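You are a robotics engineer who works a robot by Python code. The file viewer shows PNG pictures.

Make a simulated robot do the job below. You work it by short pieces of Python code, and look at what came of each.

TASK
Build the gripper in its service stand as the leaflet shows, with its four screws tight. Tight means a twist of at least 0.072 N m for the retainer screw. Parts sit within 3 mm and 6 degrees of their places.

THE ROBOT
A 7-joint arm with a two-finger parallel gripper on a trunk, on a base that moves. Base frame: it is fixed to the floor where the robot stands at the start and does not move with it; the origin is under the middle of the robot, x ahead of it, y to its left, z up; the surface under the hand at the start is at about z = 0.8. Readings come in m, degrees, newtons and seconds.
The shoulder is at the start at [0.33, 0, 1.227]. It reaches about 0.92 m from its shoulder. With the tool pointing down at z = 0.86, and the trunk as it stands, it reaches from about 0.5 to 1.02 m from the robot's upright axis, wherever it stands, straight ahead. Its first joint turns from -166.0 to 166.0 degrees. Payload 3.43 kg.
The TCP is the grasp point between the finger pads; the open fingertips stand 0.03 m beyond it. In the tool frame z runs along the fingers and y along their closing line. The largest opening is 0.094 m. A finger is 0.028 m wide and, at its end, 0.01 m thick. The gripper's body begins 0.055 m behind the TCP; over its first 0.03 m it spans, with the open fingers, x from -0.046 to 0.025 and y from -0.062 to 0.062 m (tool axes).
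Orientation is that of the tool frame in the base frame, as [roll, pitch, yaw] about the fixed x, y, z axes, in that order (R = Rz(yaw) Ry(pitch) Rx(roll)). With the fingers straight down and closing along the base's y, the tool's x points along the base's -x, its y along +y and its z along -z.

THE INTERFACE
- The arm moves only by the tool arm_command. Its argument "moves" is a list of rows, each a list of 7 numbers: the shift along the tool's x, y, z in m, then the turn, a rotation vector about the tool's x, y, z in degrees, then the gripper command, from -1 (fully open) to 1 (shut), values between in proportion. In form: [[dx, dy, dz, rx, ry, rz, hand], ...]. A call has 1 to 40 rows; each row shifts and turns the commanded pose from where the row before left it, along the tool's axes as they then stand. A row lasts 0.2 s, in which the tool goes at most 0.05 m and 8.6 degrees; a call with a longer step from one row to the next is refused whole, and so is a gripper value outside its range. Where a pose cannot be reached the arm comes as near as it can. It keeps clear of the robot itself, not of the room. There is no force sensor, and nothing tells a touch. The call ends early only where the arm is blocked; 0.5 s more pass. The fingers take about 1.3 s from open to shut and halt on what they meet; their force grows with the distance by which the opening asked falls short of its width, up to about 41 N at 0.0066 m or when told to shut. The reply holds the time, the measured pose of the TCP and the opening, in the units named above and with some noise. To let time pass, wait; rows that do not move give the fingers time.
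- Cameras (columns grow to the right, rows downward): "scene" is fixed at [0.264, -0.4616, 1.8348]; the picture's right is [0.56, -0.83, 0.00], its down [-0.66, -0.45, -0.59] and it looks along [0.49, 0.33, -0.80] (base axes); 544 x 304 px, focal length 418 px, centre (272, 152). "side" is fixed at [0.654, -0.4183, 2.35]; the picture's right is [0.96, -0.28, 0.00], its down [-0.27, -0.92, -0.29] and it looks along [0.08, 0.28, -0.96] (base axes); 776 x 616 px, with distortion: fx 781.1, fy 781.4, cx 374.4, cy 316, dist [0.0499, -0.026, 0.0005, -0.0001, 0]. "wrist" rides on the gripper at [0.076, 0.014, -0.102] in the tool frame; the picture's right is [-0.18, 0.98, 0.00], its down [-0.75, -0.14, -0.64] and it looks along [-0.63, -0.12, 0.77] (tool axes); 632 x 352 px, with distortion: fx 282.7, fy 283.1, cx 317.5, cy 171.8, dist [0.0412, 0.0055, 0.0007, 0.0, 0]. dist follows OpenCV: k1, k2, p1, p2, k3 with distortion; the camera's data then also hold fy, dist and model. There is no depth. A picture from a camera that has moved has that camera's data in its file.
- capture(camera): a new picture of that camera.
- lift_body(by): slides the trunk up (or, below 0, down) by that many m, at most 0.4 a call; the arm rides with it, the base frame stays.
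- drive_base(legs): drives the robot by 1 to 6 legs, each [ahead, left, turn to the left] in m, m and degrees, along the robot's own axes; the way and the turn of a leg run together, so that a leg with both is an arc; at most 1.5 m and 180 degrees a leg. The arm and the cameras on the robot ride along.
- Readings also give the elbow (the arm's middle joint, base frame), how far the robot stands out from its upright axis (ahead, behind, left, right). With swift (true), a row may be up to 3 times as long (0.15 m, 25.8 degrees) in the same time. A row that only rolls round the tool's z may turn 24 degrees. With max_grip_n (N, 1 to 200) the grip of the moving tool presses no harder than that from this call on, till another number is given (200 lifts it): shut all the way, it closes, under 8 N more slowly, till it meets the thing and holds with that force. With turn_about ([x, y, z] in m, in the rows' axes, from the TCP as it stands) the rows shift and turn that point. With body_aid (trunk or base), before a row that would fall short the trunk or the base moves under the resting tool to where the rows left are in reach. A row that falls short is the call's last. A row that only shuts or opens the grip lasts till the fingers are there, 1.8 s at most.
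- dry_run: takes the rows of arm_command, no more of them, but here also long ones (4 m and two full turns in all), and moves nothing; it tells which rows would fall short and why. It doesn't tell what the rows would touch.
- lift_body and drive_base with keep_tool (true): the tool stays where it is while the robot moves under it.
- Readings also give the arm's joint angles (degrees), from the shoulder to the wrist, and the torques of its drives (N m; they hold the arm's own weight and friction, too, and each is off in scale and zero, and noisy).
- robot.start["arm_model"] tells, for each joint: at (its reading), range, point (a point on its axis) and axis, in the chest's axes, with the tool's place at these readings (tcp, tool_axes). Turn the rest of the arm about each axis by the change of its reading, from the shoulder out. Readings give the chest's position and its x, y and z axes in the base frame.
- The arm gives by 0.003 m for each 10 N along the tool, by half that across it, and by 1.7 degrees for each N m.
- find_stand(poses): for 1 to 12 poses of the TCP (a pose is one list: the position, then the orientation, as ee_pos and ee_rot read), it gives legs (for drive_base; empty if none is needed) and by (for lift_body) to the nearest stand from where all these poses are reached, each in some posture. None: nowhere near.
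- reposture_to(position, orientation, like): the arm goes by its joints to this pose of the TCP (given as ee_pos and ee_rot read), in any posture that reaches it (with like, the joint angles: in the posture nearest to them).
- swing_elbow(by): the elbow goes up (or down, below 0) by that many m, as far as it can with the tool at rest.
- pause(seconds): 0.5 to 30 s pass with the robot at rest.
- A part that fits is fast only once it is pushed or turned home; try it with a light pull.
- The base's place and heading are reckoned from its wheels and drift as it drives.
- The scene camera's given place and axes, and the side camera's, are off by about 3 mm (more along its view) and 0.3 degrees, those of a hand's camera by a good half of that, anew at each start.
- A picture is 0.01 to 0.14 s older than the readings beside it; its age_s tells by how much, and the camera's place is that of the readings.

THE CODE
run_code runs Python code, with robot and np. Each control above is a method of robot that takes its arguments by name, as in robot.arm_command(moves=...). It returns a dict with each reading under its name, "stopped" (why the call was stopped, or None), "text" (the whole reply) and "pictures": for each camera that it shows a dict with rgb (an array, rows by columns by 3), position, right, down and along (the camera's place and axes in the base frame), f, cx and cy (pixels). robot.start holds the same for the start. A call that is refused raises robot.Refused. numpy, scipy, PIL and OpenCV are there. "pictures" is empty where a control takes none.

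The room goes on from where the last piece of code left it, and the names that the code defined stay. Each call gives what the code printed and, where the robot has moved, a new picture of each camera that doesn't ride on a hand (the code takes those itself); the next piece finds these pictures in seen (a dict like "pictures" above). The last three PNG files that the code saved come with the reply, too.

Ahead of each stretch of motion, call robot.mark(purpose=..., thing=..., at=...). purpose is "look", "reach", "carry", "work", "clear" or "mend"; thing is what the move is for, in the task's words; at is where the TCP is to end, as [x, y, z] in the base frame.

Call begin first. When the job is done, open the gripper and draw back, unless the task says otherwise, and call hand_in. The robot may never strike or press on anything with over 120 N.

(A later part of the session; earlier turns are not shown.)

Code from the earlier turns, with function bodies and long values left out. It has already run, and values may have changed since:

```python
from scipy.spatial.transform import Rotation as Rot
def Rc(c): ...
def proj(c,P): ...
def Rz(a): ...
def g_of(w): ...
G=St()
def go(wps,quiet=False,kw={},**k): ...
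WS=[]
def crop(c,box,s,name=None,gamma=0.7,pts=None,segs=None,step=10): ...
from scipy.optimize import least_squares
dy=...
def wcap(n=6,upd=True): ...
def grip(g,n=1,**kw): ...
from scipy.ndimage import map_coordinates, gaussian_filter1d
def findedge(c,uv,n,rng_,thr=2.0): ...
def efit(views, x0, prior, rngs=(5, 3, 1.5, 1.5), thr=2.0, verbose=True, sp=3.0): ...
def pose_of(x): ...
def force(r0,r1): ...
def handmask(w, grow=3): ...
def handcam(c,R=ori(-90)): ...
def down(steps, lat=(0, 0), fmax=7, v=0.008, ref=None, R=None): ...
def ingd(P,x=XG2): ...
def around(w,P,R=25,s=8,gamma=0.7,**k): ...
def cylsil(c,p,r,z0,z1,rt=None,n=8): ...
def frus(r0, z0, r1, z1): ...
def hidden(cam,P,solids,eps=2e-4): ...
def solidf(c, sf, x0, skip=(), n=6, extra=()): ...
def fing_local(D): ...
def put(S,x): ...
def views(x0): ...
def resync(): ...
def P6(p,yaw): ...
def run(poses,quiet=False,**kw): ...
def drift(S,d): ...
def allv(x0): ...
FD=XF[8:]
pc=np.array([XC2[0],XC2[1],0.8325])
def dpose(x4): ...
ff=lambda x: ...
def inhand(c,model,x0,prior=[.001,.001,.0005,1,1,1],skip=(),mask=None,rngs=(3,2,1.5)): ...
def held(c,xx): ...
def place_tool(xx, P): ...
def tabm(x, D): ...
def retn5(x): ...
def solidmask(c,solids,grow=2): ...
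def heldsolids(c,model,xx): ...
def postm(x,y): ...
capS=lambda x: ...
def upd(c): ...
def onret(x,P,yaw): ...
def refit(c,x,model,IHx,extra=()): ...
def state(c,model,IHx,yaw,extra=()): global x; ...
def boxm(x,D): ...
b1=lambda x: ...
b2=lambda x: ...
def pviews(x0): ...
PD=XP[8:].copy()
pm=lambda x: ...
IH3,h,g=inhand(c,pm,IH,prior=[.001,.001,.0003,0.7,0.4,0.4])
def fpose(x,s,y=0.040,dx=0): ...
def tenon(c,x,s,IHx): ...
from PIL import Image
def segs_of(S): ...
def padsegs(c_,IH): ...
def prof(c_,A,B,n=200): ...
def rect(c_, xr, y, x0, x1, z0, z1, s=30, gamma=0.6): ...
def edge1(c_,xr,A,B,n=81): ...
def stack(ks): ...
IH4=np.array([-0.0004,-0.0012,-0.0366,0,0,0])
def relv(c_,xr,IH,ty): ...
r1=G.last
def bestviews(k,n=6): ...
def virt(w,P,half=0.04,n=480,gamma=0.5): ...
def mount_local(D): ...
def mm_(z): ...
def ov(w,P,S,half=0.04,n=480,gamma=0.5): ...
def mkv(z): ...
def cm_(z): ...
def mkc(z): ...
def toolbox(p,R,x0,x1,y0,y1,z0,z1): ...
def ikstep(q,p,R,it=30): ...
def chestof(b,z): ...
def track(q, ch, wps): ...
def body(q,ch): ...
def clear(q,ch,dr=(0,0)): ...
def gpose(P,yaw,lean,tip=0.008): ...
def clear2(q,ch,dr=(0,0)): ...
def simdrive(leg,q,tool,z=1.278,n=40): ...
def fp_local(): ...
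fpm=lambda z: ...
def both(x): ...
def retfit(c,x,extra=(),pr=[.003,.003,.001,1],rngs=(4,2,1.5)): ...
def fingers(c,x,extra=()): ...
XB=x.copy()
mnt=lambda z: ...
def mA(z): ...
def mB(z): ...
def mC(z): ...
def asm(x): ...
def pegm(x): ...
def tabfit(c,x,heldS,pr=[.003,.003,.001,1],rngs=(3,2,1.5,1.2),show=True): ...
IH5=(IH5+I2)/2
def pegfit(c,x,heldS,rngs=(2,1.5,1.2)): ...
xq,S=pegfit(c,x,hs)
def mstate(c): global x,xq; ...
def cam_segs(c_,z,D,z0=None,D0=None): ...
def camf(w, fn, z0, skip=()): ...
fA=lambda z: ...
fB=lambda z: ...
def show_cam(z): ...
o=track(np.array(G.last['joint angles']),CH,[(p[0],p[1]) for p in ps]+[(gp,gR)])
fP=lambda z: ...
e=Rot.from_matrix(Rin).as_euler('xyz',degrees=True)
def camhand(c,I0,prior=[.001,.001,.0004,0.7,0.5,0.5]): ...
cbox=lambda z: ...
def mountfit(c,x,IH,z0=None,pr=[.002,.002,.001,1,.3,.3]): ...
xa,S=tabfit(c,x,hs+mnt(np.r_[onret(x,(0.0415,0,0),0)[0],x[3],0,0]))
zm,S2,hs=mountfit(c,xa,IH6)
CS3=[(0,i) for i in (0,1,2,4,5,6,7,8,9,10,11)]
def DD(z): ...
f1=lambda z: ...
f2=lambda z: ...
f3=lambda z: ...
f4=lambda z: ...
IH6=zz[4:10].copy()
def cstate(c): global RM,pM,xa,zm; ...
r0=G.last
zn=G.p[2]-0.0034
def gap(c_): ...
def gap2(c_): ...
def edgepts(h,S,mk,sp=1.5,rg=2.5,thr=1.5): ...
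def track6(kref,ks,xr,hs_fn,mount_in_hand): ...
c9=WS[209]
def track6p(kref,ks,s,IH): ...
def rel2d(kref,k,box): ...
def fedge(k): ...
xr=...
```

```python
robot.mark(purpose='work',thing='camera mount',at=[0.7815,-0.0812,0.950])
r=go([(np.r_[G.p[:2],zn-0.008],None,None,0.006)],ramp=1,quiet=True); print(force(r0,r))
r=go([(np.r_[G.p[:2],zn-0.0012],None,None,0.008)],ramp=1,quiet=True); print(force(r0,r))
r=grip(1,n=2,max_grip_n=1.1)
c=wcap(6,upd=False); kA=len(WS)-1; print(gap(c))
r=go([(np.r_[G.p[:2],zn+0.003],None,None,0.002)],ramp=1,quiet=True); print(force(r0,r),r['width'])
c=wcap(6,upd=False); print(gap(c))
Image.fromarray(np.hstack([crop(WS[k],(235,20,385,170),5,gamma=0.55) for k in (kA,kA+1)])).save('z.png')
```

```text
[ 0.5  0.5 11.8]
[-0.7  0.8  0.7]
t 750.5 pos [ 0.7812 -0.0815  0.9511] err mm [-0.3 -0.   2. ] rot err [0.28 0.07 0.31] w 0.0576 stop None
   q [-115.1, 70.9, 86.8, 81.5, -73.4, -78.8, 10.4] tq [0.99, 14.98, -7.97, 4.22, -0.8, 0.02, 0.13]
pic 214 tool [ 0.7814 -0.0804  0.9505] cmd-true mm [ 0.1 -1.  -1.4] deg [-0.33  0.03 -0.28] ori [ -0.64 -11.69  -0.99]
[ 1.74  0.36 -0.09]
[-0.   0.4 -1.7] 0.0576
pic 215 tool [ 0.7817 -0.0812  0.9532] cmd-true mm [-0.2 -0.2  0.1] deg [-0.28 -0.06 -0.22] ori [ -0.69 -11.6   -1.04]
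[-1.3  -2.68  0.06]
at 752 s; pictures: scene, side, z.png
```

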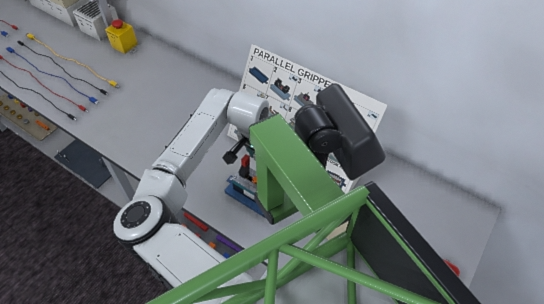

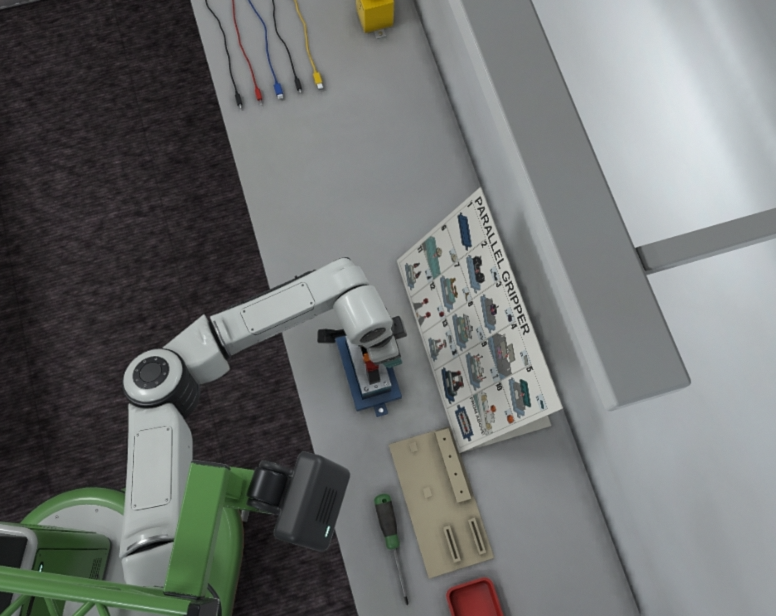

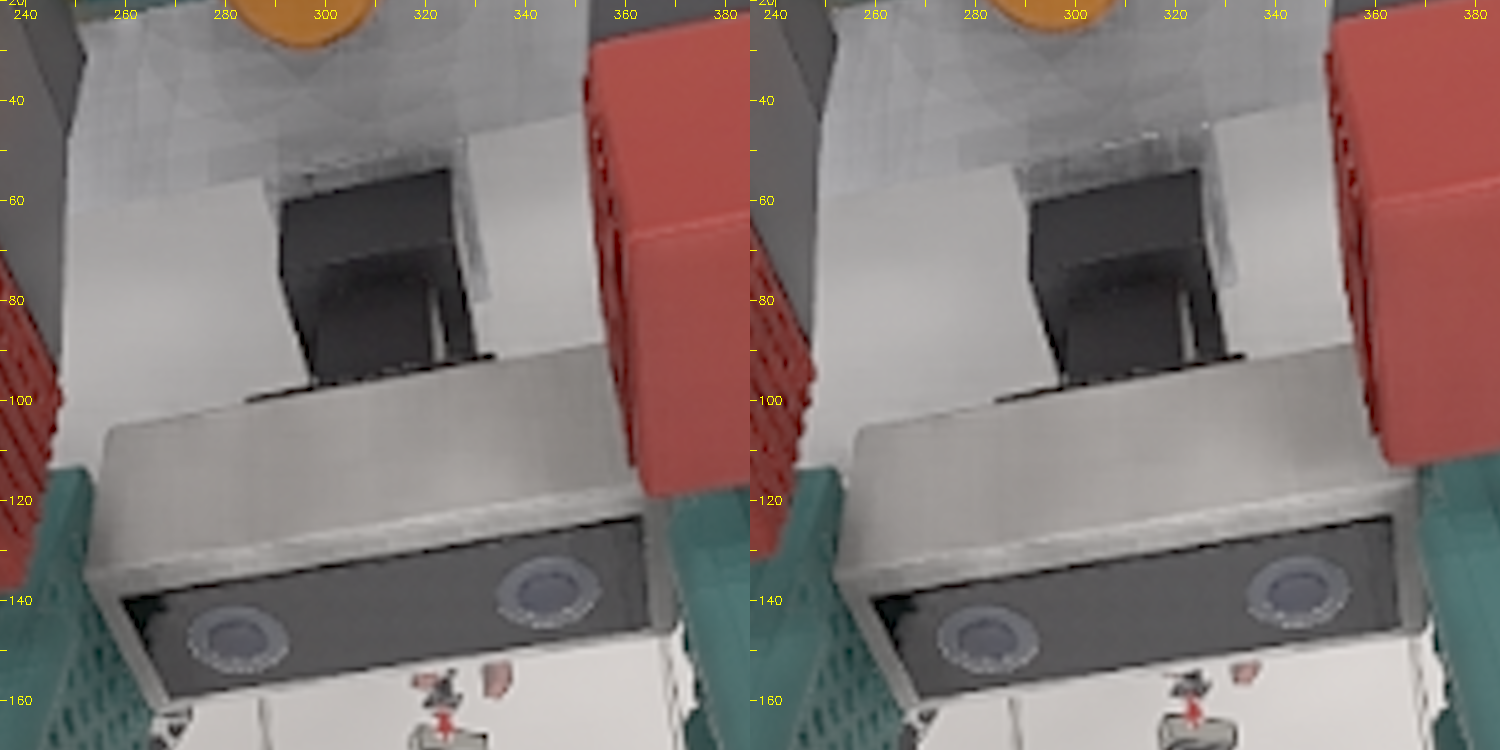

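```python
robot.mark(purpose='mend',thing='camera mount',at=[0.7815,-0.0812,0.950])
p0=G.p.copy()
r=run([(p0,G.R.copy(),1)]*2,quiet=True,max_grip_n=200)
r=go([(np.r_[p0[:2],zn+0.020],None,None,0.012),(np.r_[p0[:2],zn+0.0135],None,None,0.004)],ramp=1,quiet=True,blend=0)
c=wcap(8,upd=False); print(r['width'])
def unit_in_hand(c):
    h=handcam(c); p,R=pose_of(IH6); z0=np.r_[p+R@[0,0,-0.0423],IH6[3]+0.4,IH6[4],IH6[5]+0.3]
    mk=handmask(c['width'],1)*solidmask(h,cbox(IH6),2); g=solidf(h,mnt,z0)
    return efit([(h,g,mk)],z0,[.001,.0007,.0003,0.5,0.4,0.4],rngs=(3,2,1.5,1.2),sp=1.2,thr=1.0)
IH7=unit_in_hand(c)
def ustate(c):
    global xa,xq
    hs=heldsolids(c,cbox,IH6)+heldsolids(c,mnt,IH7); xa,S=tabfit(c,xa,hs); xq,S=pegfit(c,np.r_[xa[:3],-0.76],hs)
    hb=held(c,IH7); print('mount base in ret',ingd(hb[0],xq)*1000,Rot.from_matrix(Rz(xq[3]).T@hb[1]).as_rotvec(degrees=True))
    return crop(c,(270,20,350,110),7,segs=S+segs_of(hs[1:2]),gamma=0.7)
a=ustate(WS[209]); b=ustate(WS[214]); d=ustate(c)
Image.fromarray(np.hstack([a,b,d])).save('z.png')
```

```text
pic 216 tool [ 0.7834 -0.081   0.9633] cmd-true mm [-1.9 -0.4  0.5] deg [-0.26 -0.07 -0.26] ori [ -0.71 -11.59  -1.  ]
0.0573
fit [  0.0001   0.0118  -0.0802 -89.5842  -0.2178  12.2178] 
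  sd [0.0001 0.0001 0.0003 0.2287 0.2345 0.2276] n [170] med [0.13]
fit [ 0.7443 -0.0795  0.8698 -0.172 ] 
  sd [0.     0.     0.     0.0308] n [84, 0, 344] med [0.4, nan, 0.3]
fit [ 0.7444 -0.0809  0.8698 -0.6285] 
  sd [0.     0.     0.     0.0538] n [156, 0] med [0.19, nan]
mount base in ret [41.7357 -0.2613  0.1171] [-1.2011  0.5477 -0.2047]
fit [ 0.7448 -0.0794  0.8695 -0.0414] 
  sd [0.     0.     0.     0.0309] n [85, 0, 322] med [0.4, nan, 0.22]
fit [ 0.7449 -0.0806  0.8695 -0.5014] 
  sd [0.     0.0001 0.     0.0545] n [154, 0] med [0.2, nan]
mount base in ret [41.2316 -0.2088 -0.0045] [-0.8383  0.5263 -0.1448]
fit [ 0.7458 -0.0801  0.8685 -0.0864] 
  sd [0.     0.     0.     0.0316] n [59, 10, 360] med [0.32, 0.13, 0.23]
fit [ 0.7459 -0.0812  0.8685 -0.4821] 
  sd [0.     0.0001 0.     0.0613] n [121, 18] med [0.24, 0.13]
mount base in ret [42.105  -0.3449 13.8672] [-0.9091  0.6283 -0.1782]
at 754 s; pictures: scene, side, z.png
```

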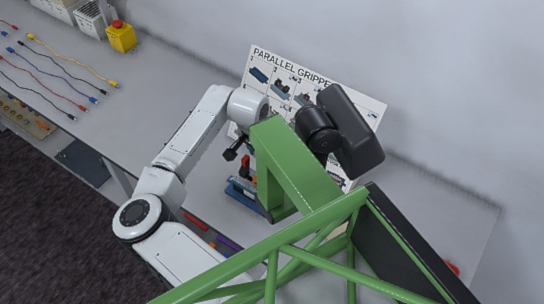

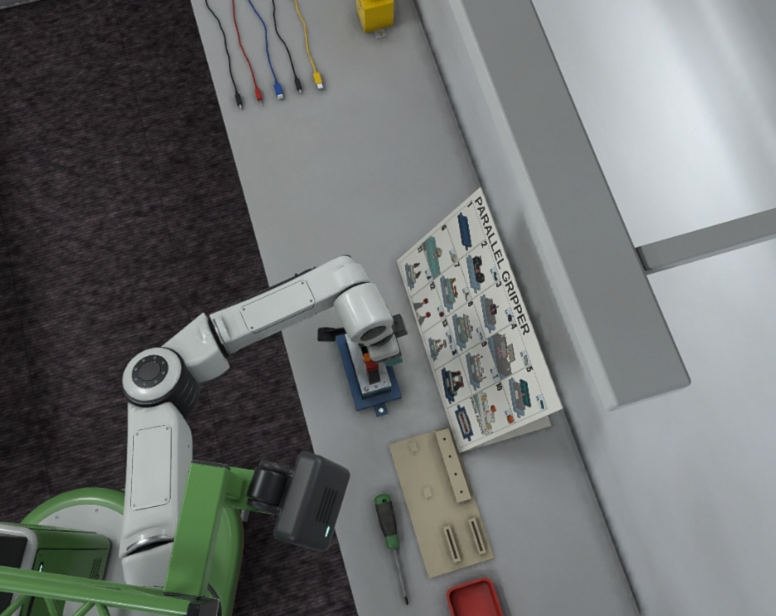

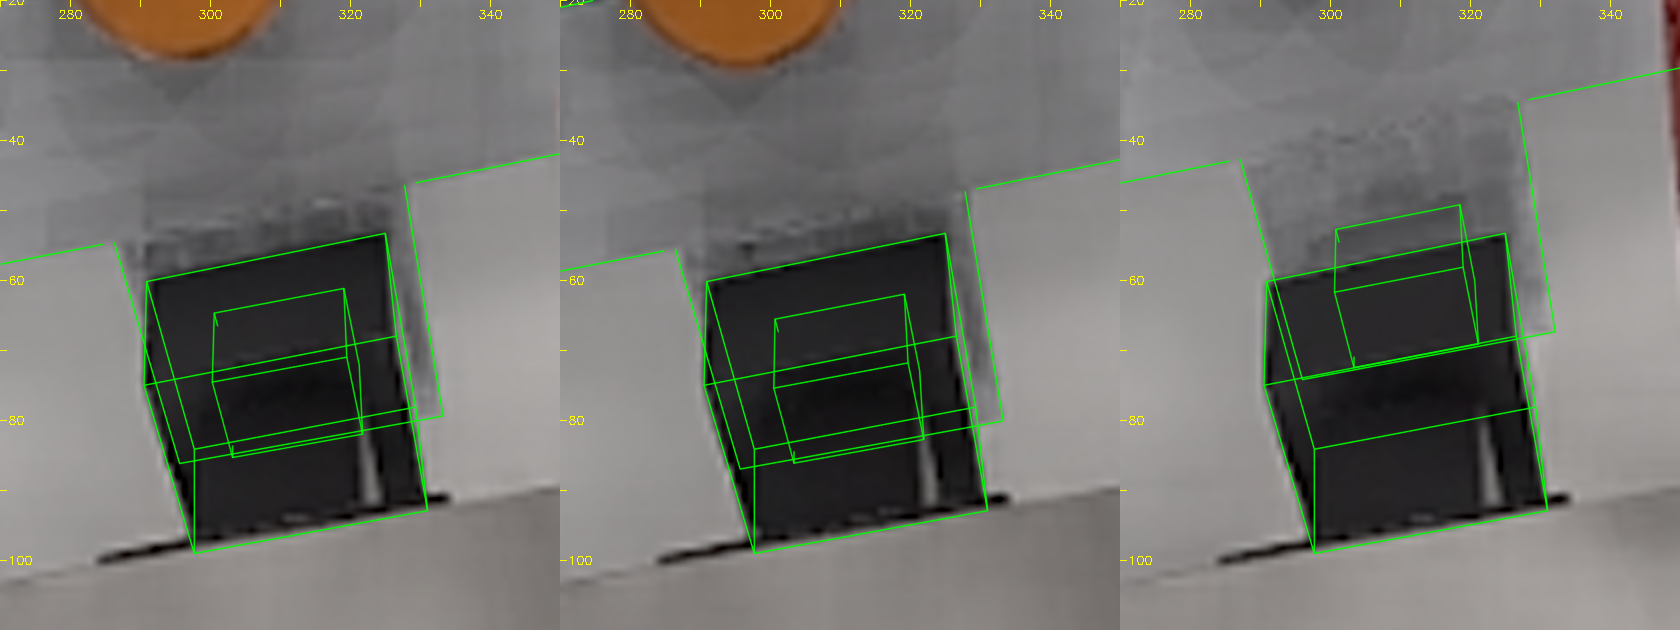

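```python
hb=held(c,IH7)[0]; dR=Rot.from_rotvec([0.35,-0.45,0.1],degrees=True).as_matrix()
p1=G.p+(hb+dR@(c['tool'][0]-hb)-c['tool'][0])+[-0.0005,0.0002,-0.001]; R1=dR@G.R
r0=G.last
r=go([(p1,R1,None,0.002)],ramp=1,quiet=True)
c=wcap(6,upd=False); a=ustate(c); hb=ingd(held(c,IH7)[0],xq)
lat=np.array([0.04155,-0.0001])-hb[:2]; lat=np.where(np.abs(lat)>0.00025,lat*0.7,0); print(lat*1000)
F=down([0.0055],lat=tuple(lat),fmax=5,v=0.003,ref=r0)
c=wcap(6,upd=False); b=ustate(c)
Image.fromarray(np.hstack([a,b])).save('z.png')
```

```text
pic 217 tool [ 0.7805 -0.0814  0.9632] cmd-true mm [-0.1 -0.3 -0.4] deg [-0.24 -0.09 -0.12] ori [ -0.38 -12.02  -1.08]
fit [ 0.7442 -0.0798  0.8689 -0.1783] 
  sd [0.     0.     0.     0.0317] n [60, 11, 332] med [0.35, 0.11, 0.25]
fit [ 0.7442 -0.0806  0.8689 -0.5056] 
  sd [0.     0.0001 0.     0.0619] n [118, 18] med [0.18, 0.12]
mount base in ret [41.4706 -0.7921 13.336 ] [-0.572   0.1955 -0.2051]
[0.     0.4845]
down 5.5 mm  F [ 0.6  2.1 -0.2] lag mm [-3.4 -1.1 -0.2] w 0.0573 None
pic 218 tool [ 0.7805 -0.0816  0.9577] cmd-true mm [-0.1  0.4 -0.4] deg [-0.44  0.08 -0.12] ori [ -0.18 -12.19  -1.1 ]
fit [ 0.7448 -0.0799  0.8692 -0.157 ] 
  sd [0.     0.     0.     0.0321] n [77, 0, 319] med [0.35, nan, 0.25]
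fit [ 0.7449 -0.081   0.8692 -0.523 ] 
  sd [0.     0.0001 0.     0.0593] n [135, 0] med [0.21, nan]
mount base in ret [40.9721 -0.3627  7.5796] [-0.3631  0.0294 -0.1793]
at 756 s; pictures: scene, side, z.png
```

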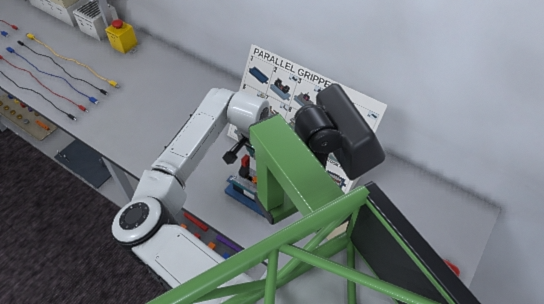

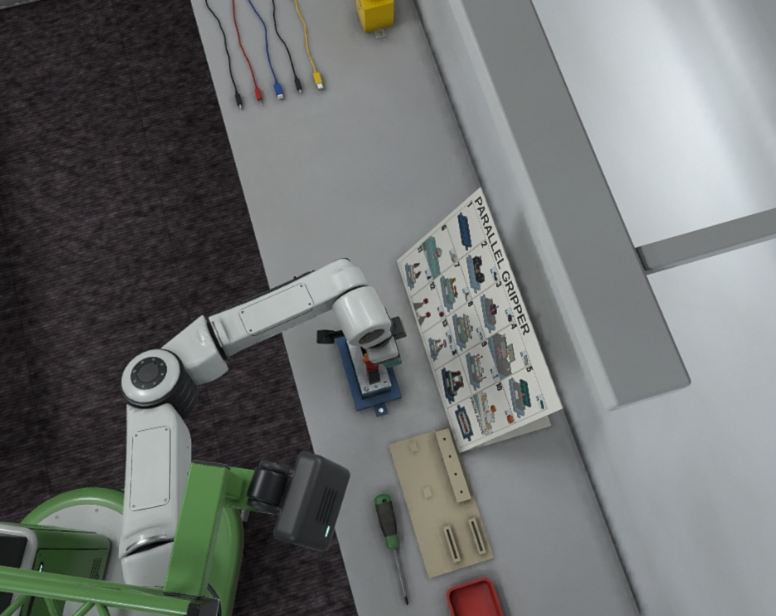

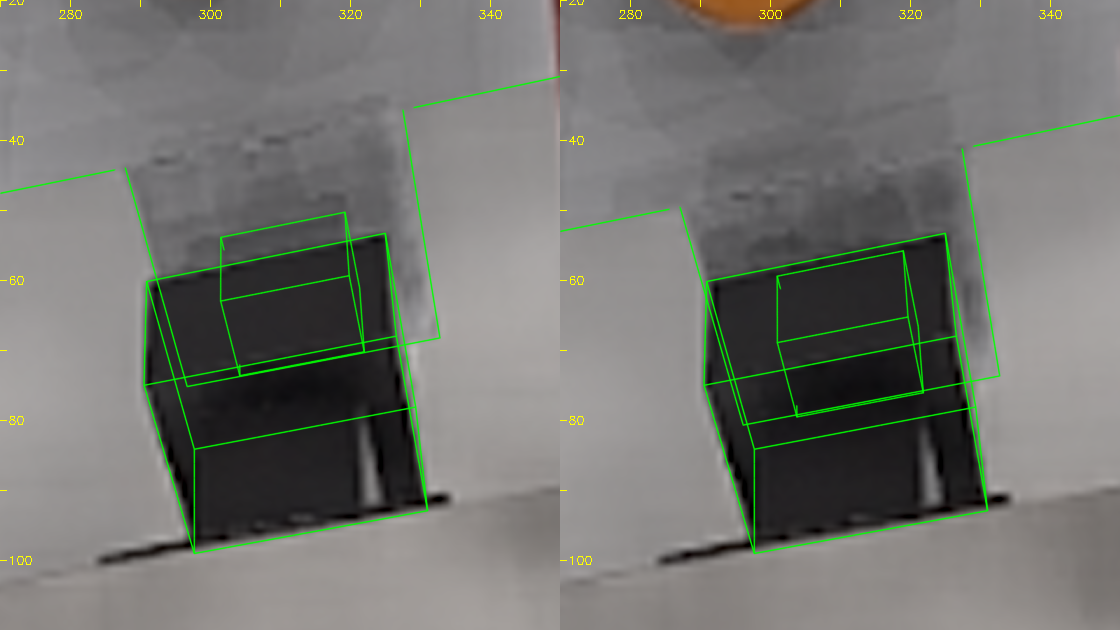

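```python
robot.mark(purpose='work',thing='camera mount',at=[0.781,-0.0813,0.950])
r0=G.last; zn=G.p[2]-0.0076
r=go([(np.r_[G.p[0]+0.0005,G.p[1]+0.0002,zn],None,None,0.006),(np.r_[G.p[0]+0.0005,G.p[1]+0.0002,zn-0.0105],None,None,0.006)],ramp=1,quiet=True); print(force(r0,r))
c=wcap(6,upd=False); a=ustate(c); print(gap(c))
r=go([(np.r_[G.p[:2],zn-0.0015],None,None,0.008)],ramp=1,quiet=True); print(force(r0,r))
r=grip(1,n=2,max_grip_n=1.1,quiet=True)
c=wcap(6,upd=False); kA=len(WS)-1; print(gap(c))
r=go([(np.r_[G.p[:2],zn+0.0025],None,None,0.002)],ramp=1,quiet=True); print(force(r0,r),r['width'])
c=wcap(6,upd=False); print(gap(c))
Image.fromarray(np.hstack([crop(WS[k],(235,20,385,170),5,gamma=0.55) for k in (kA,kA+1)])).save('z.png')
```

```text
[-0.4 -2.4 20.8]
pic 219 tool [ 0.7807 -0.0815  0.9499] cmd-true mm [  0.2   0.4 -10.8] deg [-0.3   0.38 -0.06] ori [ -0.32 -12.49  -1.15]
fit [ 0.7456 -0.08    0.8692 -0.3374] 
  sd [0.     0.     0.     0.0331] n [92, 0, 283] med [0.35, nan, 0.26]
fit [ 0.7455 -0.0812  0.8692 -0.5972] 
  sd [0.    0.    0.    0.053] n [141, 0] med [0.13, nan]
mount base in ret [41.0861 -0.143  -0.1632] [-0.5041 -0.273  -0.1691]
[2.27 0.83 0.04]
[-1.9 -0.1  1.8]
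pic 220 tool [ 0.7803 -0.0812  0.9499] cmd-true mm [ 0.6  0.2 -1.7] deg [-0.16  0.49 -0.13] ori [ -0.45 -12.6   -1.06]
[ 1.46  0.01 -0.45]
[-0.2 -0.8 -1.2] 0.0581
pic 221 tool [ 0.7801 -0.0811  0.9524] cmd-true mm [ 0.8  0.  -0.3] deg [-0.16  0.04 -0.15] ori [ -0.45 -12.15  -1.04]
[-0.25 -1.45 -0.08]
at 760 s; pictures: scene, side, z.png
```

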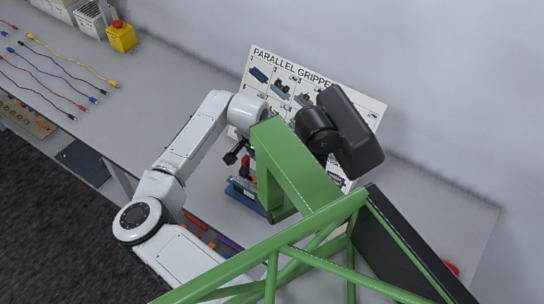

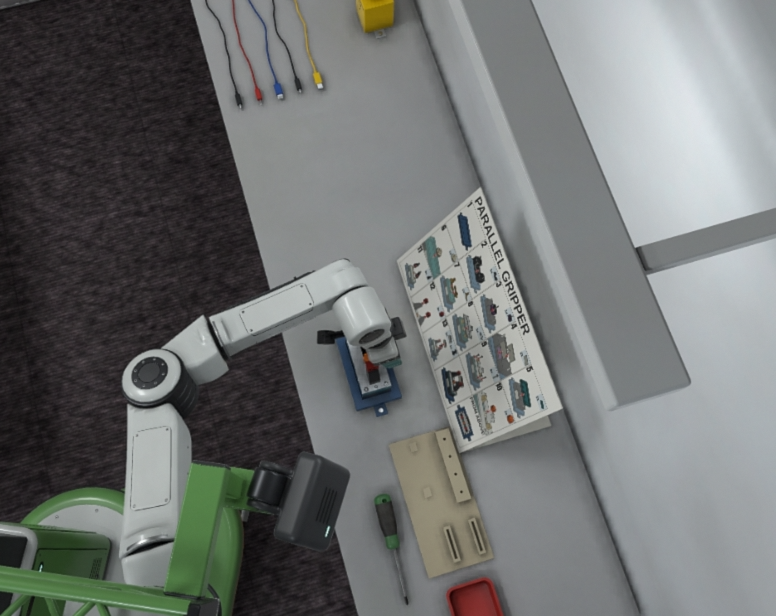

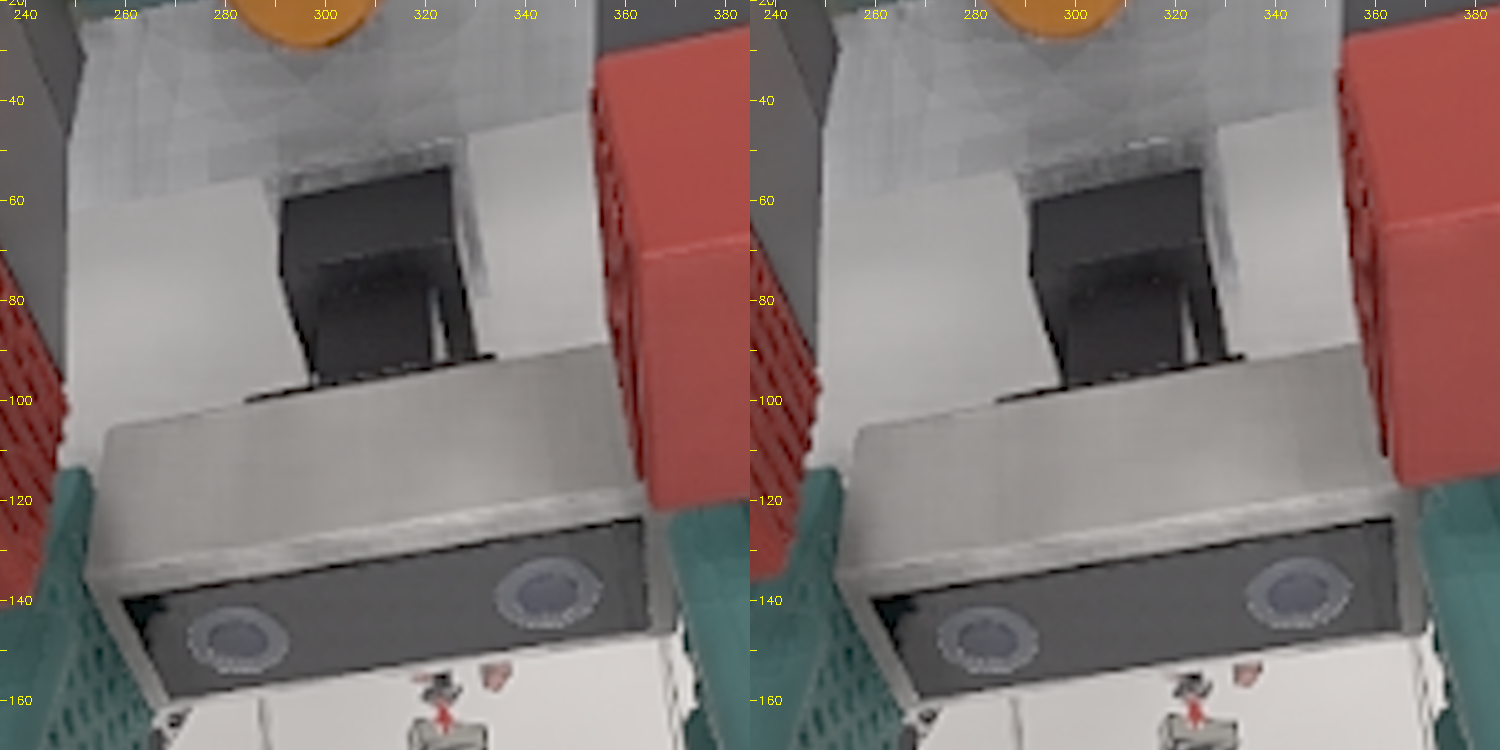

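```python
robot.mark(purpose='work',thing='camera mount',at=[0.781,-0.0808,0.950])
p0=G.p.copy(); r=run([(p0,G.R.copy(),1)]*2,quiet=True,max_grip_n=200)
hb=held(c,IH7)[0]; dR=Rot.from_rotvec([-0.8,0.4,0.2],degrees=True).as_matrix()
p1=G.p+(hb+dR@(c['tool'][0]-hb)-c['tool'][0])+[0.0003,0.0001,0]; R1=dR@G.R
r=go([(np.r_[p1[:2],zn+0.001],R1,None,0.003),(np.r_[p1[:2],zn-0.0078],R1,None,0.005)],ramp=1,quiet=True); print(force(r0,r))
c=wcap(8,upd=False); kA=len(WS)-1; a=ustate(c); zt=c['tool'][0][2]
robot.mark(purpose='clear',thing='camera',at=[0.781,-0.0808,0.950])
pB=G.p.copy(); g68=g_of(0.068)
r=run([(pB,G.R.copy(),1),(pB,G.R.copy(),g68),(pB+[0,0,0.004],G.R.copy(),g68),(np.r_[pB[:2],zt],G.R.copy(),g68)],quiet=True); print(r['width'])
c=wcap(8,upd=False)
Image.fromarray(np.hstack([crop(WS[k],(235,20,385,170),5,gamma=0.55) for k in (kA,kA+1)])).save('z.png')
def track_set(w,k,P,n,e,o,z0=None,reg=0.02):
    bias=((e-proj(w,P))*n).sum(1); w2=dict(w); w2['rgb']=WS[k]['rgb']; z=np.zeros(6) if z0 is None else np.array(z0,float)
    F_=lambda z:proj(w,(P-o)@Rot.from_rotvec(z[3:],degrees=True).as_matrix().T+o+z[:3]/1000)+n*bias[:,None]
    for rg in (4,2.5,1.5,1.2):
        ee,ok=findedge(w2,F_(z),n,rg,1.0)
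        sl=least_squares(lambda z:np.r_[((F_(z)-ee)*n).sum(1)[ok],z*reg],z,loss='soft_l1',f_scale=0.15); z=sl.x
    return z,np.median(np.abs(sl.fun))
def unit_vs_asm(kref,ks,xr):
    w=WS[kref]; U=heldsolids(w,cbox,IH6)+heldsolids(w,mnt,IH7); hm=handmask(w['width'],1)*handmask(0.068,1); hm2=hm*solidmask(w,U,3)
    A=[edgepts(w,retn5(xr),hm2*solidmask(w,asm(xr),3)*solidmask(w,capS(xr),2)),edgepts(w,cylsil(w,xr[:3]+[0,0,0.0042],0.009,0,0.0107),hm2),edgepts(w,solidf(w,asm,xr)(xr),hm2,thr=3)]
    A=[np.concatenate([a[i] for a in A]) for i in range(3)]
    pc,Rc=held(w,IH6); e=Rot.from_matrix(Rc).as_euler('xyz',degrees=True); zc_=np.r_[pc,e[2],e[0],e[1]]
    mk=solidmask(w,asm(xr),4)
    B=[edgepts(w,camf(w,fP,zc_,CS3)(zc_),mk,sp=1),edgepts(w,solidf(w,lambda z:U[1:],zc_,extra=U[:1])(zc_),mk*solidmask(w,U[:1],2),sp=0.7,thr=1)]
    B=[np.concatenate([a[i] for a in B]) for i in range(3)]; o=onret(xr,(0.0412,0,0),0)[0]
    for k in ks:
        dz=(w['tool'][0]-WS[k]['tool'][0])[2]*1000
        za,m1=track_set(w,k,*A,o,[0,0,dz,0,0,0]); zb,m2=track_set(w,k,*B,o,[0,0,dz if WS[k]['width']>0.06 else 0,0,0,0])
        print(k,'unit rel. assembly: mm',np.round(zb[:3]-za[:3],2),'deg',np.round(zb[3:]-za[3:],2),' unit in hand',np.round(zb,2),round(m1,2),round(m2,2))
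unit_vs_asm(kA,(kA+1,204,207,209,212,214,219,220),xa)
```

```text
[-1.8 -3.2 14.2]
pic 222 tool [ 0.7816 -0.0811  0.9497] cmd-true mm [ 0.1  1.3 -7.8] deg [0.03 0.22 0.08] ori [ -1.45 -11.94  -0.97]
fit [ 0.7456 -0.0809  0.8692  0.008 ] 
  sd [0.     0.     0.     0.0321] n [72, 0, 309] med [0.52, nan, 0.3]
fit [ 0.7452 -0.0823  0.8692 -0.5924] 
  sd [0.     0.0001 0.     0.0564] n [143, 0] med [0.18, nan]
mount base in ret [41.4698 -0.2247 -0.4729] [-1.639   0.2798 -0.1175]
0.068
pic 223 tool [ 0.7816 -0.0802  0.951 ] cmd-true mm [ 0.2  0.3 -1.4] deg [-0.03  0.24  0.06] ori [ -1.38 -11.95  -0.96]
223 unit rel. assembly: mm [-0.04  0.1   0.32] deg [ 0.72  0.32 -0.39]  unit in hand [-0.55  0.02 -0.67  0.72 -0.2  -0.28] 0.18 0.12
204 unit rel. assembly: mm [0.12 0.21 0.18] deg [ 0.6   0.28 -0.12]  unit in hand [-0.06 -0.11 -0.13 -0.11  0.03  0.03] 0.13 0.05
207 unit rel. assembly: mm [-0.18 -0.    0.35] deg [ 0.37  0.77 -0.14]  unit in hand [-0.03 -0.12 -0.13 -0.14 -0.01  0.  ] 0.1 0.05
209 unit rel. assembly: mm [ 0.21 -0.06  0.32] deg [ 0.41  0.86 -0.09]  unit in hand [-0.04 -0.11 -0.15 -0.12  0.02  0.01] 0.08 0.05
212 unit rel. assembly: mm [ 0.39  0.03 -0.03] deg [ 0.42 -0.1  -0.15]  unit in hand [-0.06 -0.13 -0.14 -0.13  0.04  0.01] 0.09 0.05
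214 unit rel. assembly: mm [-0.14 -0.06  0.23] deg [ 0.65  0.66 -0.11]  unit in hand [ 0.11 -0.2  -0.13 -0.11 -0.11  0.03] 0.09 0.05
219 unit rel. assembly: mm [-0.17 -0.03  0.1 ] deg [ 0.85 -0.41 -0.13]  unit in hand [ 0.18 -0.14 -0.06 -0.16 -0.23  0.01] 0.11 0.05
220 unit rel. assembly: mm [-0.02 -0.08  0.15] deg [ 0.91  0.09 -0.1 ]  unit in hand [-0.17 -0.12 -0.06 -0.04  0.18 -0.05] 0.09 0.05
at 763 s; pictures: scene, side, z.png
```

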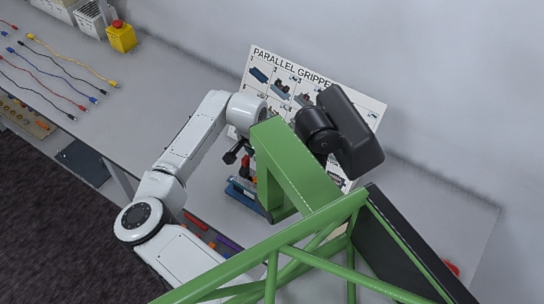

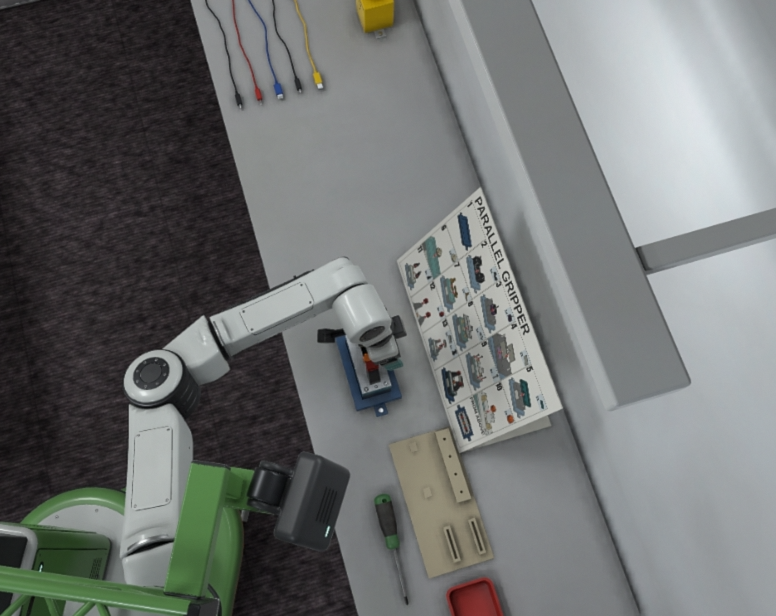

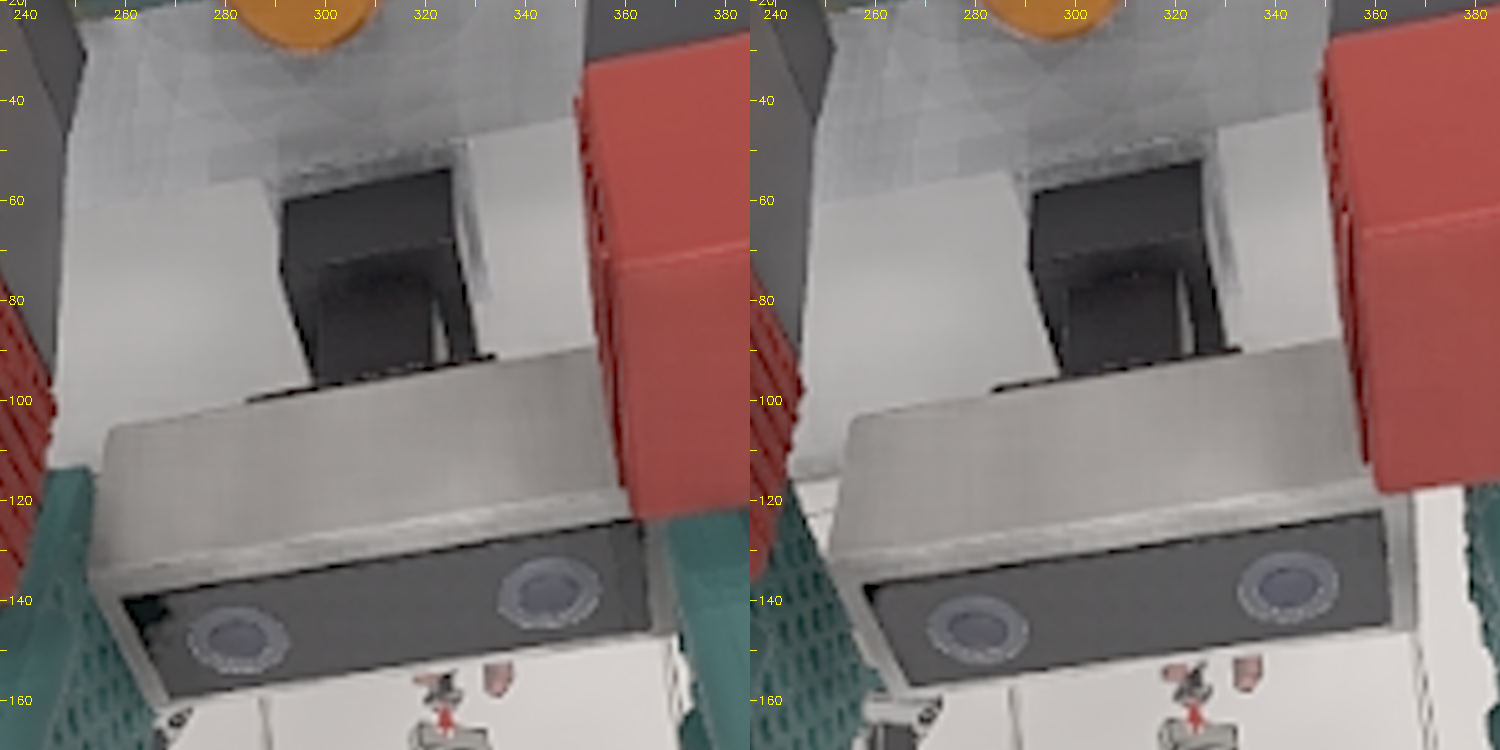

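```python
robot.mark(purpose='work',thing='camera',at=[0.7816,-0.0815,0.953])
def camworld(c,z0):
    g=camf(c,fP,z0,CS3); return efit([(c,g,solidmask(c,asm(xa),3))],z0,[.001,.001,.0003,0.5,0.4,0.3],rngs=(3,2,1.5,1.2),sp=1.2,thr=1.5)
pc,Rc=held(WS[kA],IH6); e=Rot.from_matrix(Rc).as_euler('xyz',degrees=True); zc_=camworld(c,np.r_[pc+[-0.0005,0,0.0004],e[2],e[0]+0.7,e[1]])
pc,Rc=pose_of(zc_); print('camera centre in tool mm',c['tool'][1].T@(pc+[0,0,0.012]-c['tool'][0])*1000)
dR=Rot.from_rotvec([0.75,0,-0.2],degrees=True).as_matrix(); o=pc+[0,0,0.012]; dy=(c['tool'][1].T@(o-c['tool'][0]))[1]
p1=G.p+(o+dR@(c['tool'][0]-o)-c['tool'][0])+c['tool'][1][:,1]*dy; R1=dR@G.R
r=run([(p1,R1,g_of(0.064)),(p1,R1,1)],quiet=True,max_grip_n=1); print(r['width'])
r=robot.pause(seconds=0.7); G.last=r; print(r['width'])
c=wcap(6,upd=False); kB=len(WS)-1; r1=G.last
r=go([(G.p+[0,0,0.0042],None,None,0.002)],ramp=1,quiet=True); print(force(r1,r),r['width'])
c=wcap(6,upd=False)
unit_vs_asm(kA,(kA+1,kB,kB+1),xa)
Image.fromarray(np.hstack([crop(WS[k],(235,20,385,170),5,gamma=0.55) for k in (kB,kB+1)])).save('z.png')
```

```text
Traceback (most recent call last):
  File "code283", line 4, in <module>
    pc,Rc=held(WS[kA],IH6); e=Rot.from_matrix(Rc).as_euler('xyz',degrees=True); zc_=camworld(c,np.r_[pc+[-0.0005,0,0.0004],e[2],e[0]+0.7,e[1]])
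                                                                                    ~~~~~~~~^^^^^^^^^^^^^^^^^^^^^^^^^^^^^^^^^^^^^^^^^^^^^^^^^^^
  File "code283", line 3, in camworld
    g=camf(c,fP,z0,CS3); return efit([(c,g,solidmask(c,asm(xa),3))],z0,[.001,.001,.0003,0.5,0.4,0.3],rngs=(3,2,1.5,1.2),sp=1.2,thr=1.5)
                                           ~~~~~~~~~^^^^^^^^^^^^^
  File "code189", line 7, in solidmask
    for V in solids: cv2.fillConvexPoly(m,cv2.convexHull(np.round(proj(c,V)).astype(np.int32)),0)
                                                                  ~~~~^^^^^
  File "code2", line 12, in proj
    Q=(P-c['position'])@Rc(c).T
                        ~~^^^
TypeError: 'numpy.ndarray' object is not callable
at 763 s; pictures: none, as the robot has not moved
```

```python
def Rc(c):
    M=np.array([c['right'],c['down'],c['along']],float)
    u,s,vt=np.linalg.svd(M); return u@vt
robot.mark(purpose='work',thing='camera',at=[0.7816,-0.0815,0.953])
pc_,Rc_=held(WS[kA],IH6); e=Rot.from_matrix(Rc_).as_euler('xyz',degrees=True); zc_=camworld(c,np.r_[pc_+[-0.0005,0,0.0004],e[2],e[0]+0.7,e[1]])
pc_,Rc_=pose_of(zc_); print('camera centre in tool mm',c['tool'][1].T@(pc_+[0,0,0.012]-c['tool'][0])*1000)
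dR=Rot.from_rotvec([0.75,0,-0.2],degrees=True).as_matrix(); o=pc_+[0,0,0.012]; dy=(c['tool'][1].T@(o-c['tool'][0]))[1]
assert abs(dy)<0.002
p1=G.p+(o+dR@(c['tool'][0]-o)-c['tool'][0])+c['tool'][1][:,1]*dy; R1=dR@G.R
r=run([(p1,R1,g_of(0.064)),(p1,R1,1)],quiet=True,max_grip_n=1); print(r['width'])
r=robot.pause(seconds=0.7); G.last=r; print(r['width'])
c=wcap(6,upd=False); kB=len(WS)-1; r1=G.last
if r['width']<0.0595:
    r=go([(G.p+[0,0,0.0042],None,None,0.002)],ramp=1,quiet=True); print(force(r1,r),r['width'])
    c=wcap(6,upd=False)
unit_vs_asm(kA,range(kA+1,len(WS)),xa)
Image.fromarray(np.hstack([crop(WS[k],(235,20,385,170),5,gamma=0.55) for k in (kB,len(WS)-1)])).save('z.png')
```

```text
fit [ 0.7857 -0.0815  0.9122 -0.9812  0.1803 -0.2743] 
  sd [0.0001 0.0001 0.0001 0.2121 0.2313 0.1073] n [267] med [0.09]
camera centre in tool mm [ 1.5269 -0.6069 27.1245]
0.0578
0.0575
pic 224 tool [ 0.782  -0.0813  0.9507] cmd-true mm [-0.2  0.5 -1. ] deg [-0.07  0.12 -0.24] ori [ -0.59 -11.83  -0.93]
[ 0.6  1.1 -1.1] 0.0575
pic 225 tool [ 0.7806 -0.0812  0.956 ] cmd-true mm [ 1.1  0.4 -2.1] deg [-0.1   0.09 -0.21] ori [ -0.56 -11.8   -0.97]
223 unit rel. assembly: mm [-0.04  0.1   0.32] deg [ 0.72  0.32 -0.39]  unit in hand [-0.55  0.02 -0.67  0.72 -0.2  -0.28] 0.18 0.12
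224 unit rel. assembly: mm [0.3  0.09 0.33] deg [ 0.95  0.48 -0.11]  unit in hand [-0.17  0.08 -0.43  0.14 -0.24  0.  ] 0.17 0.07
225 unit rel. assembly: mm [-0.16  0.28  5.55] deg [ 0.79 -0.19  0.  ]  unit in hand [ 0.6  -0.13 -0.44 -0.04 -0.98  0.12] 0.17 0.07
at 767 s; pictures: scene, side, z.png
```

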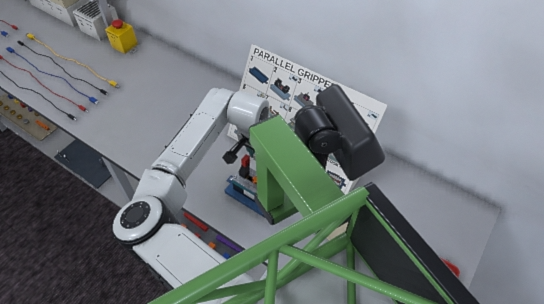

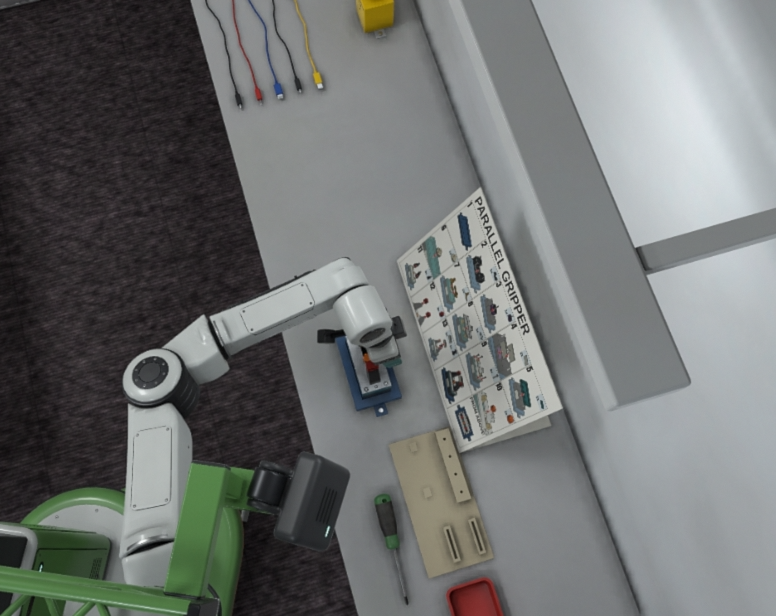

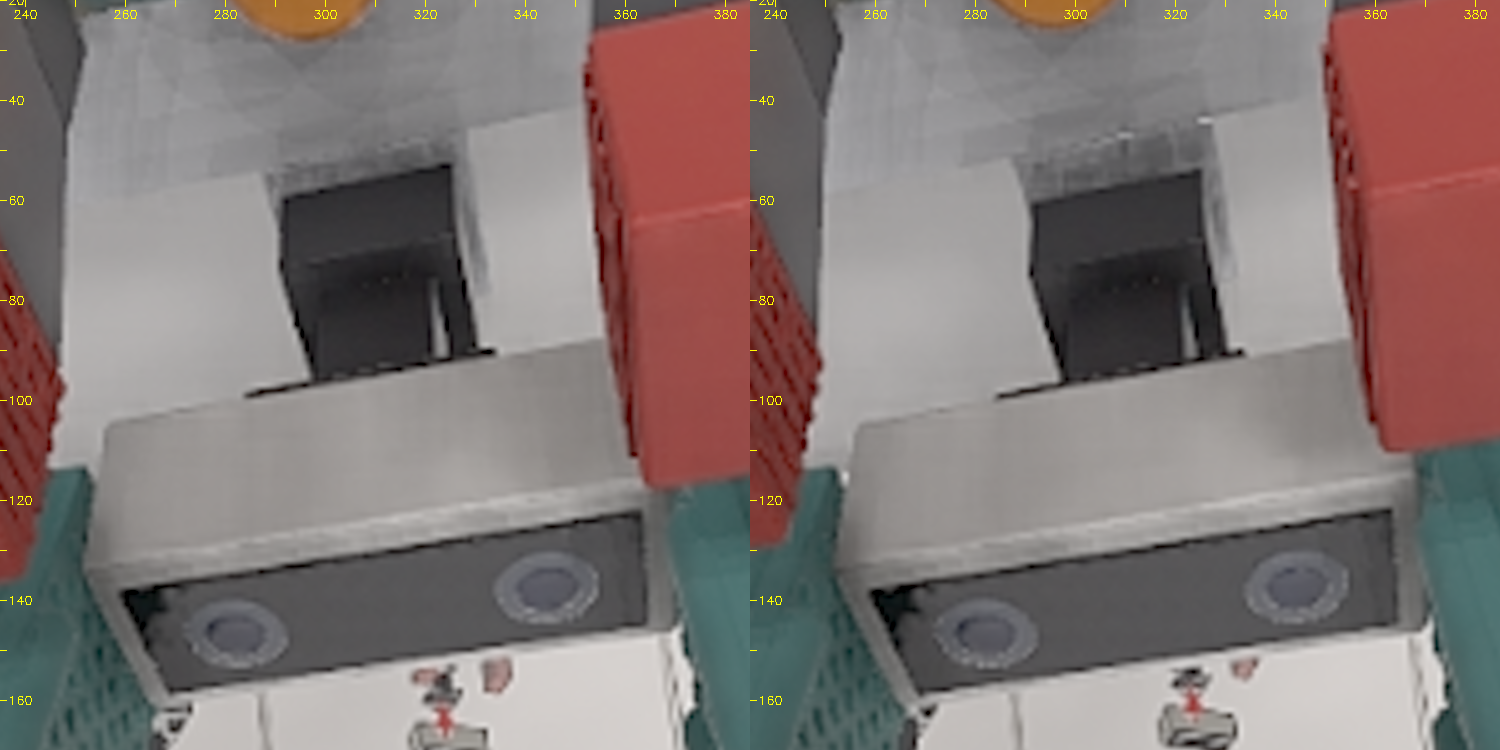

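```python
def absfit(k,heldS,zoff=0,show=False):
    w=WS[k]; x0=np.array([0.7448,-0.0812,0.8690,-0.65]); hm=handmask(w['width'],1)*solidmask(w,heldS,2)
    m0=np.r_[onret(x0,(0.0414,0,zoff),0)[0],x0[3],0,0]
    xr,_=tabfit(w,x0,heldS+mnt(m0))
    m0=np.r_[onret(xr,(0.0414,-0.0008,zoff),0)[0],-0.7,0,0]
    mk=hm*solidmask(w,asm(xr),2); g=solidf(w,mnt,m0)
    z=efit([(w,g,mk)],m0,[.001,.001,.00005,1,.5,.5],rngs=(3,2,1.5,1.2),sp=1.0,thr=1.0,verbose=False)
    xq_=efit([(w,retn5,mk*solidmask(w,mnt(z),1))],np.r_[xr[:3],-0.65],[.001,.001,.00003,0.5],rngs=(2,1.5,1.2),sp=1.0,thr=1.0,verbose=False)
    return np.round(ingd(z[:3],xq_)*1000,2),np.round([z[3]-xq_[3],z[4],z[5]],2)
import io,contextlib
for k in (196,197,198,201,202,203,204,206,207,209,212,219,222,223,224):
    w=WS[k]; hs=[] if k<199 else heldsolids(w,cbox,IH6)
    with contextlib.redirect_stdout(io.StringIO()): o=absfit(k,hs)
    print(k,*o)
```

```text
196 [41.3   0.14 -0.05] [ 0.41  0.05 -0.25]
197 [41.52  0.13 -0.03] [ 0.34 -0.06 -0.16]
198 [41.27 -0.27 -0.  ] [ 0.3  -0.25 -0.05]
201 [41.22 -0.1   0.  ] [-0.11 -0.4   0.22]
202 [41.34  0.01 -0.01] [ 0.31 -0.21  0.23]
203 [41.32  0.02 -0.02] [ 0.21 -0.19  0.05]
204 [41.31 -0.17 -0.01] [-0.12 -0.77  0.55]
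206 [40.85 -0.14 -0.01] [-0.03 -0.6   0.42]
207 [41.16 -0.17 -0.01] [-0.05 -0.77  0.64]
209 [41.52 -0.2  -0.01] [-0.16 -0.82  0.78]
212 [41.37 -0.04 -0.02] [-0.05 -0.63  0.37]
219 [40.91 -0.24 -0.01] [-0.21 -0.61  0.14]
222 [41.    0.07 -0.01] [ 0.41 -0.78  0.43]
223 [40.94 -0.14  0.01] [-0.07 -0.17  2.11]
224 [41.56 -0.11 -0.01] [ 0.03 -0.14  0.26]
at 767 s; pictures: none, as the robot has not moved
```

```python
def padrel(ks,s):
    out=[]
    for k in ks:
        w=WS[k]; xr=XB if k==187 else tabfit(w,np.array([0.7448,-0.0812,0.8690,-0.65]),heldsolids(w,mnt,IH5) if k<198 else heldsolids(w,cbox,IH6))[0]
        A=asm(xr); me=A[:3] if s>0 else A[3:]; oth=A[3:] if s>0 else A[:3]
        f0=np.r_[fpose(xr,s),0,0]
        def both_(z):
            F=ff(z[:6])[:2]; p,R=pose_of(z[:6]); Q=frus((-PD[0],PD[0],-PD[1],PD[1]),0,(-PD[0],PD[0],-PD[1],PD[1]),PD[2])@(R@Rz(z[8])).T+p+R@[z[6],FD[7]+z[7],FD[3]]
            return F+[Q]
        z0=np.r_[f0,0,0,0]; z0[5]=0.5 if s>0 else 0
        g=solidf(w,both_,z0,extra=oth); z=efit([(w,g,handmask(w['width'],1))],z0,[.001,.0015,.0003,0.7,0.5,0.6,.0006,.0006,2],rngs=(4,2.5,1.5,1.2),sp=1.2,verbose=False)
        out.append((k,np.round(z[6:8]*1000,2),round(z[8],2),np.round(z[4:6],2)))
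    return out
for s in (1,-1):
    with contextlib.redirect_stdout(io.StringIO()): o=padrel((187,193,195,197,209),s)
    for v in o: print(s,*v)
Image.fromarray(np.hstack([crop(WS[197],(140,0,260,200),5,gamma=0.6),crop(WS[197],(340,0,460,200),5,gamma=0.6)])).save('z.png')
```

```text
1 187 [ 0.67 -0.08] 0.37 [0.33 0.49]
1 193 [-0.18 -0.33] 1.72 [-0.87 -0.74]
1 195 [ 0.95 -0.1 ] 3.24 [-0.26 -0.92]
1 197 [ 1.14 -0.04] 1.64 [ 0.27 -0.27]
1 209 [ 0.63 -1.07] -2.04 [-0.92 -0.77]
-1 187 [ 0.12 -0.21] -0.64 [-0.33  0.05]
-1 193 [0.3  0.51] -0.4 [0.67 0.1 ]
-1 195 [0.11 0.55] -0.58 [0.62 0.15]
-1 197 [0.3  0.12] 0.18 [0.63 1.08]
-1 209 [ 0.6  -0.57] -0.48 [ 0.2  -0.21]
at 767 s; pictures: z.png
```

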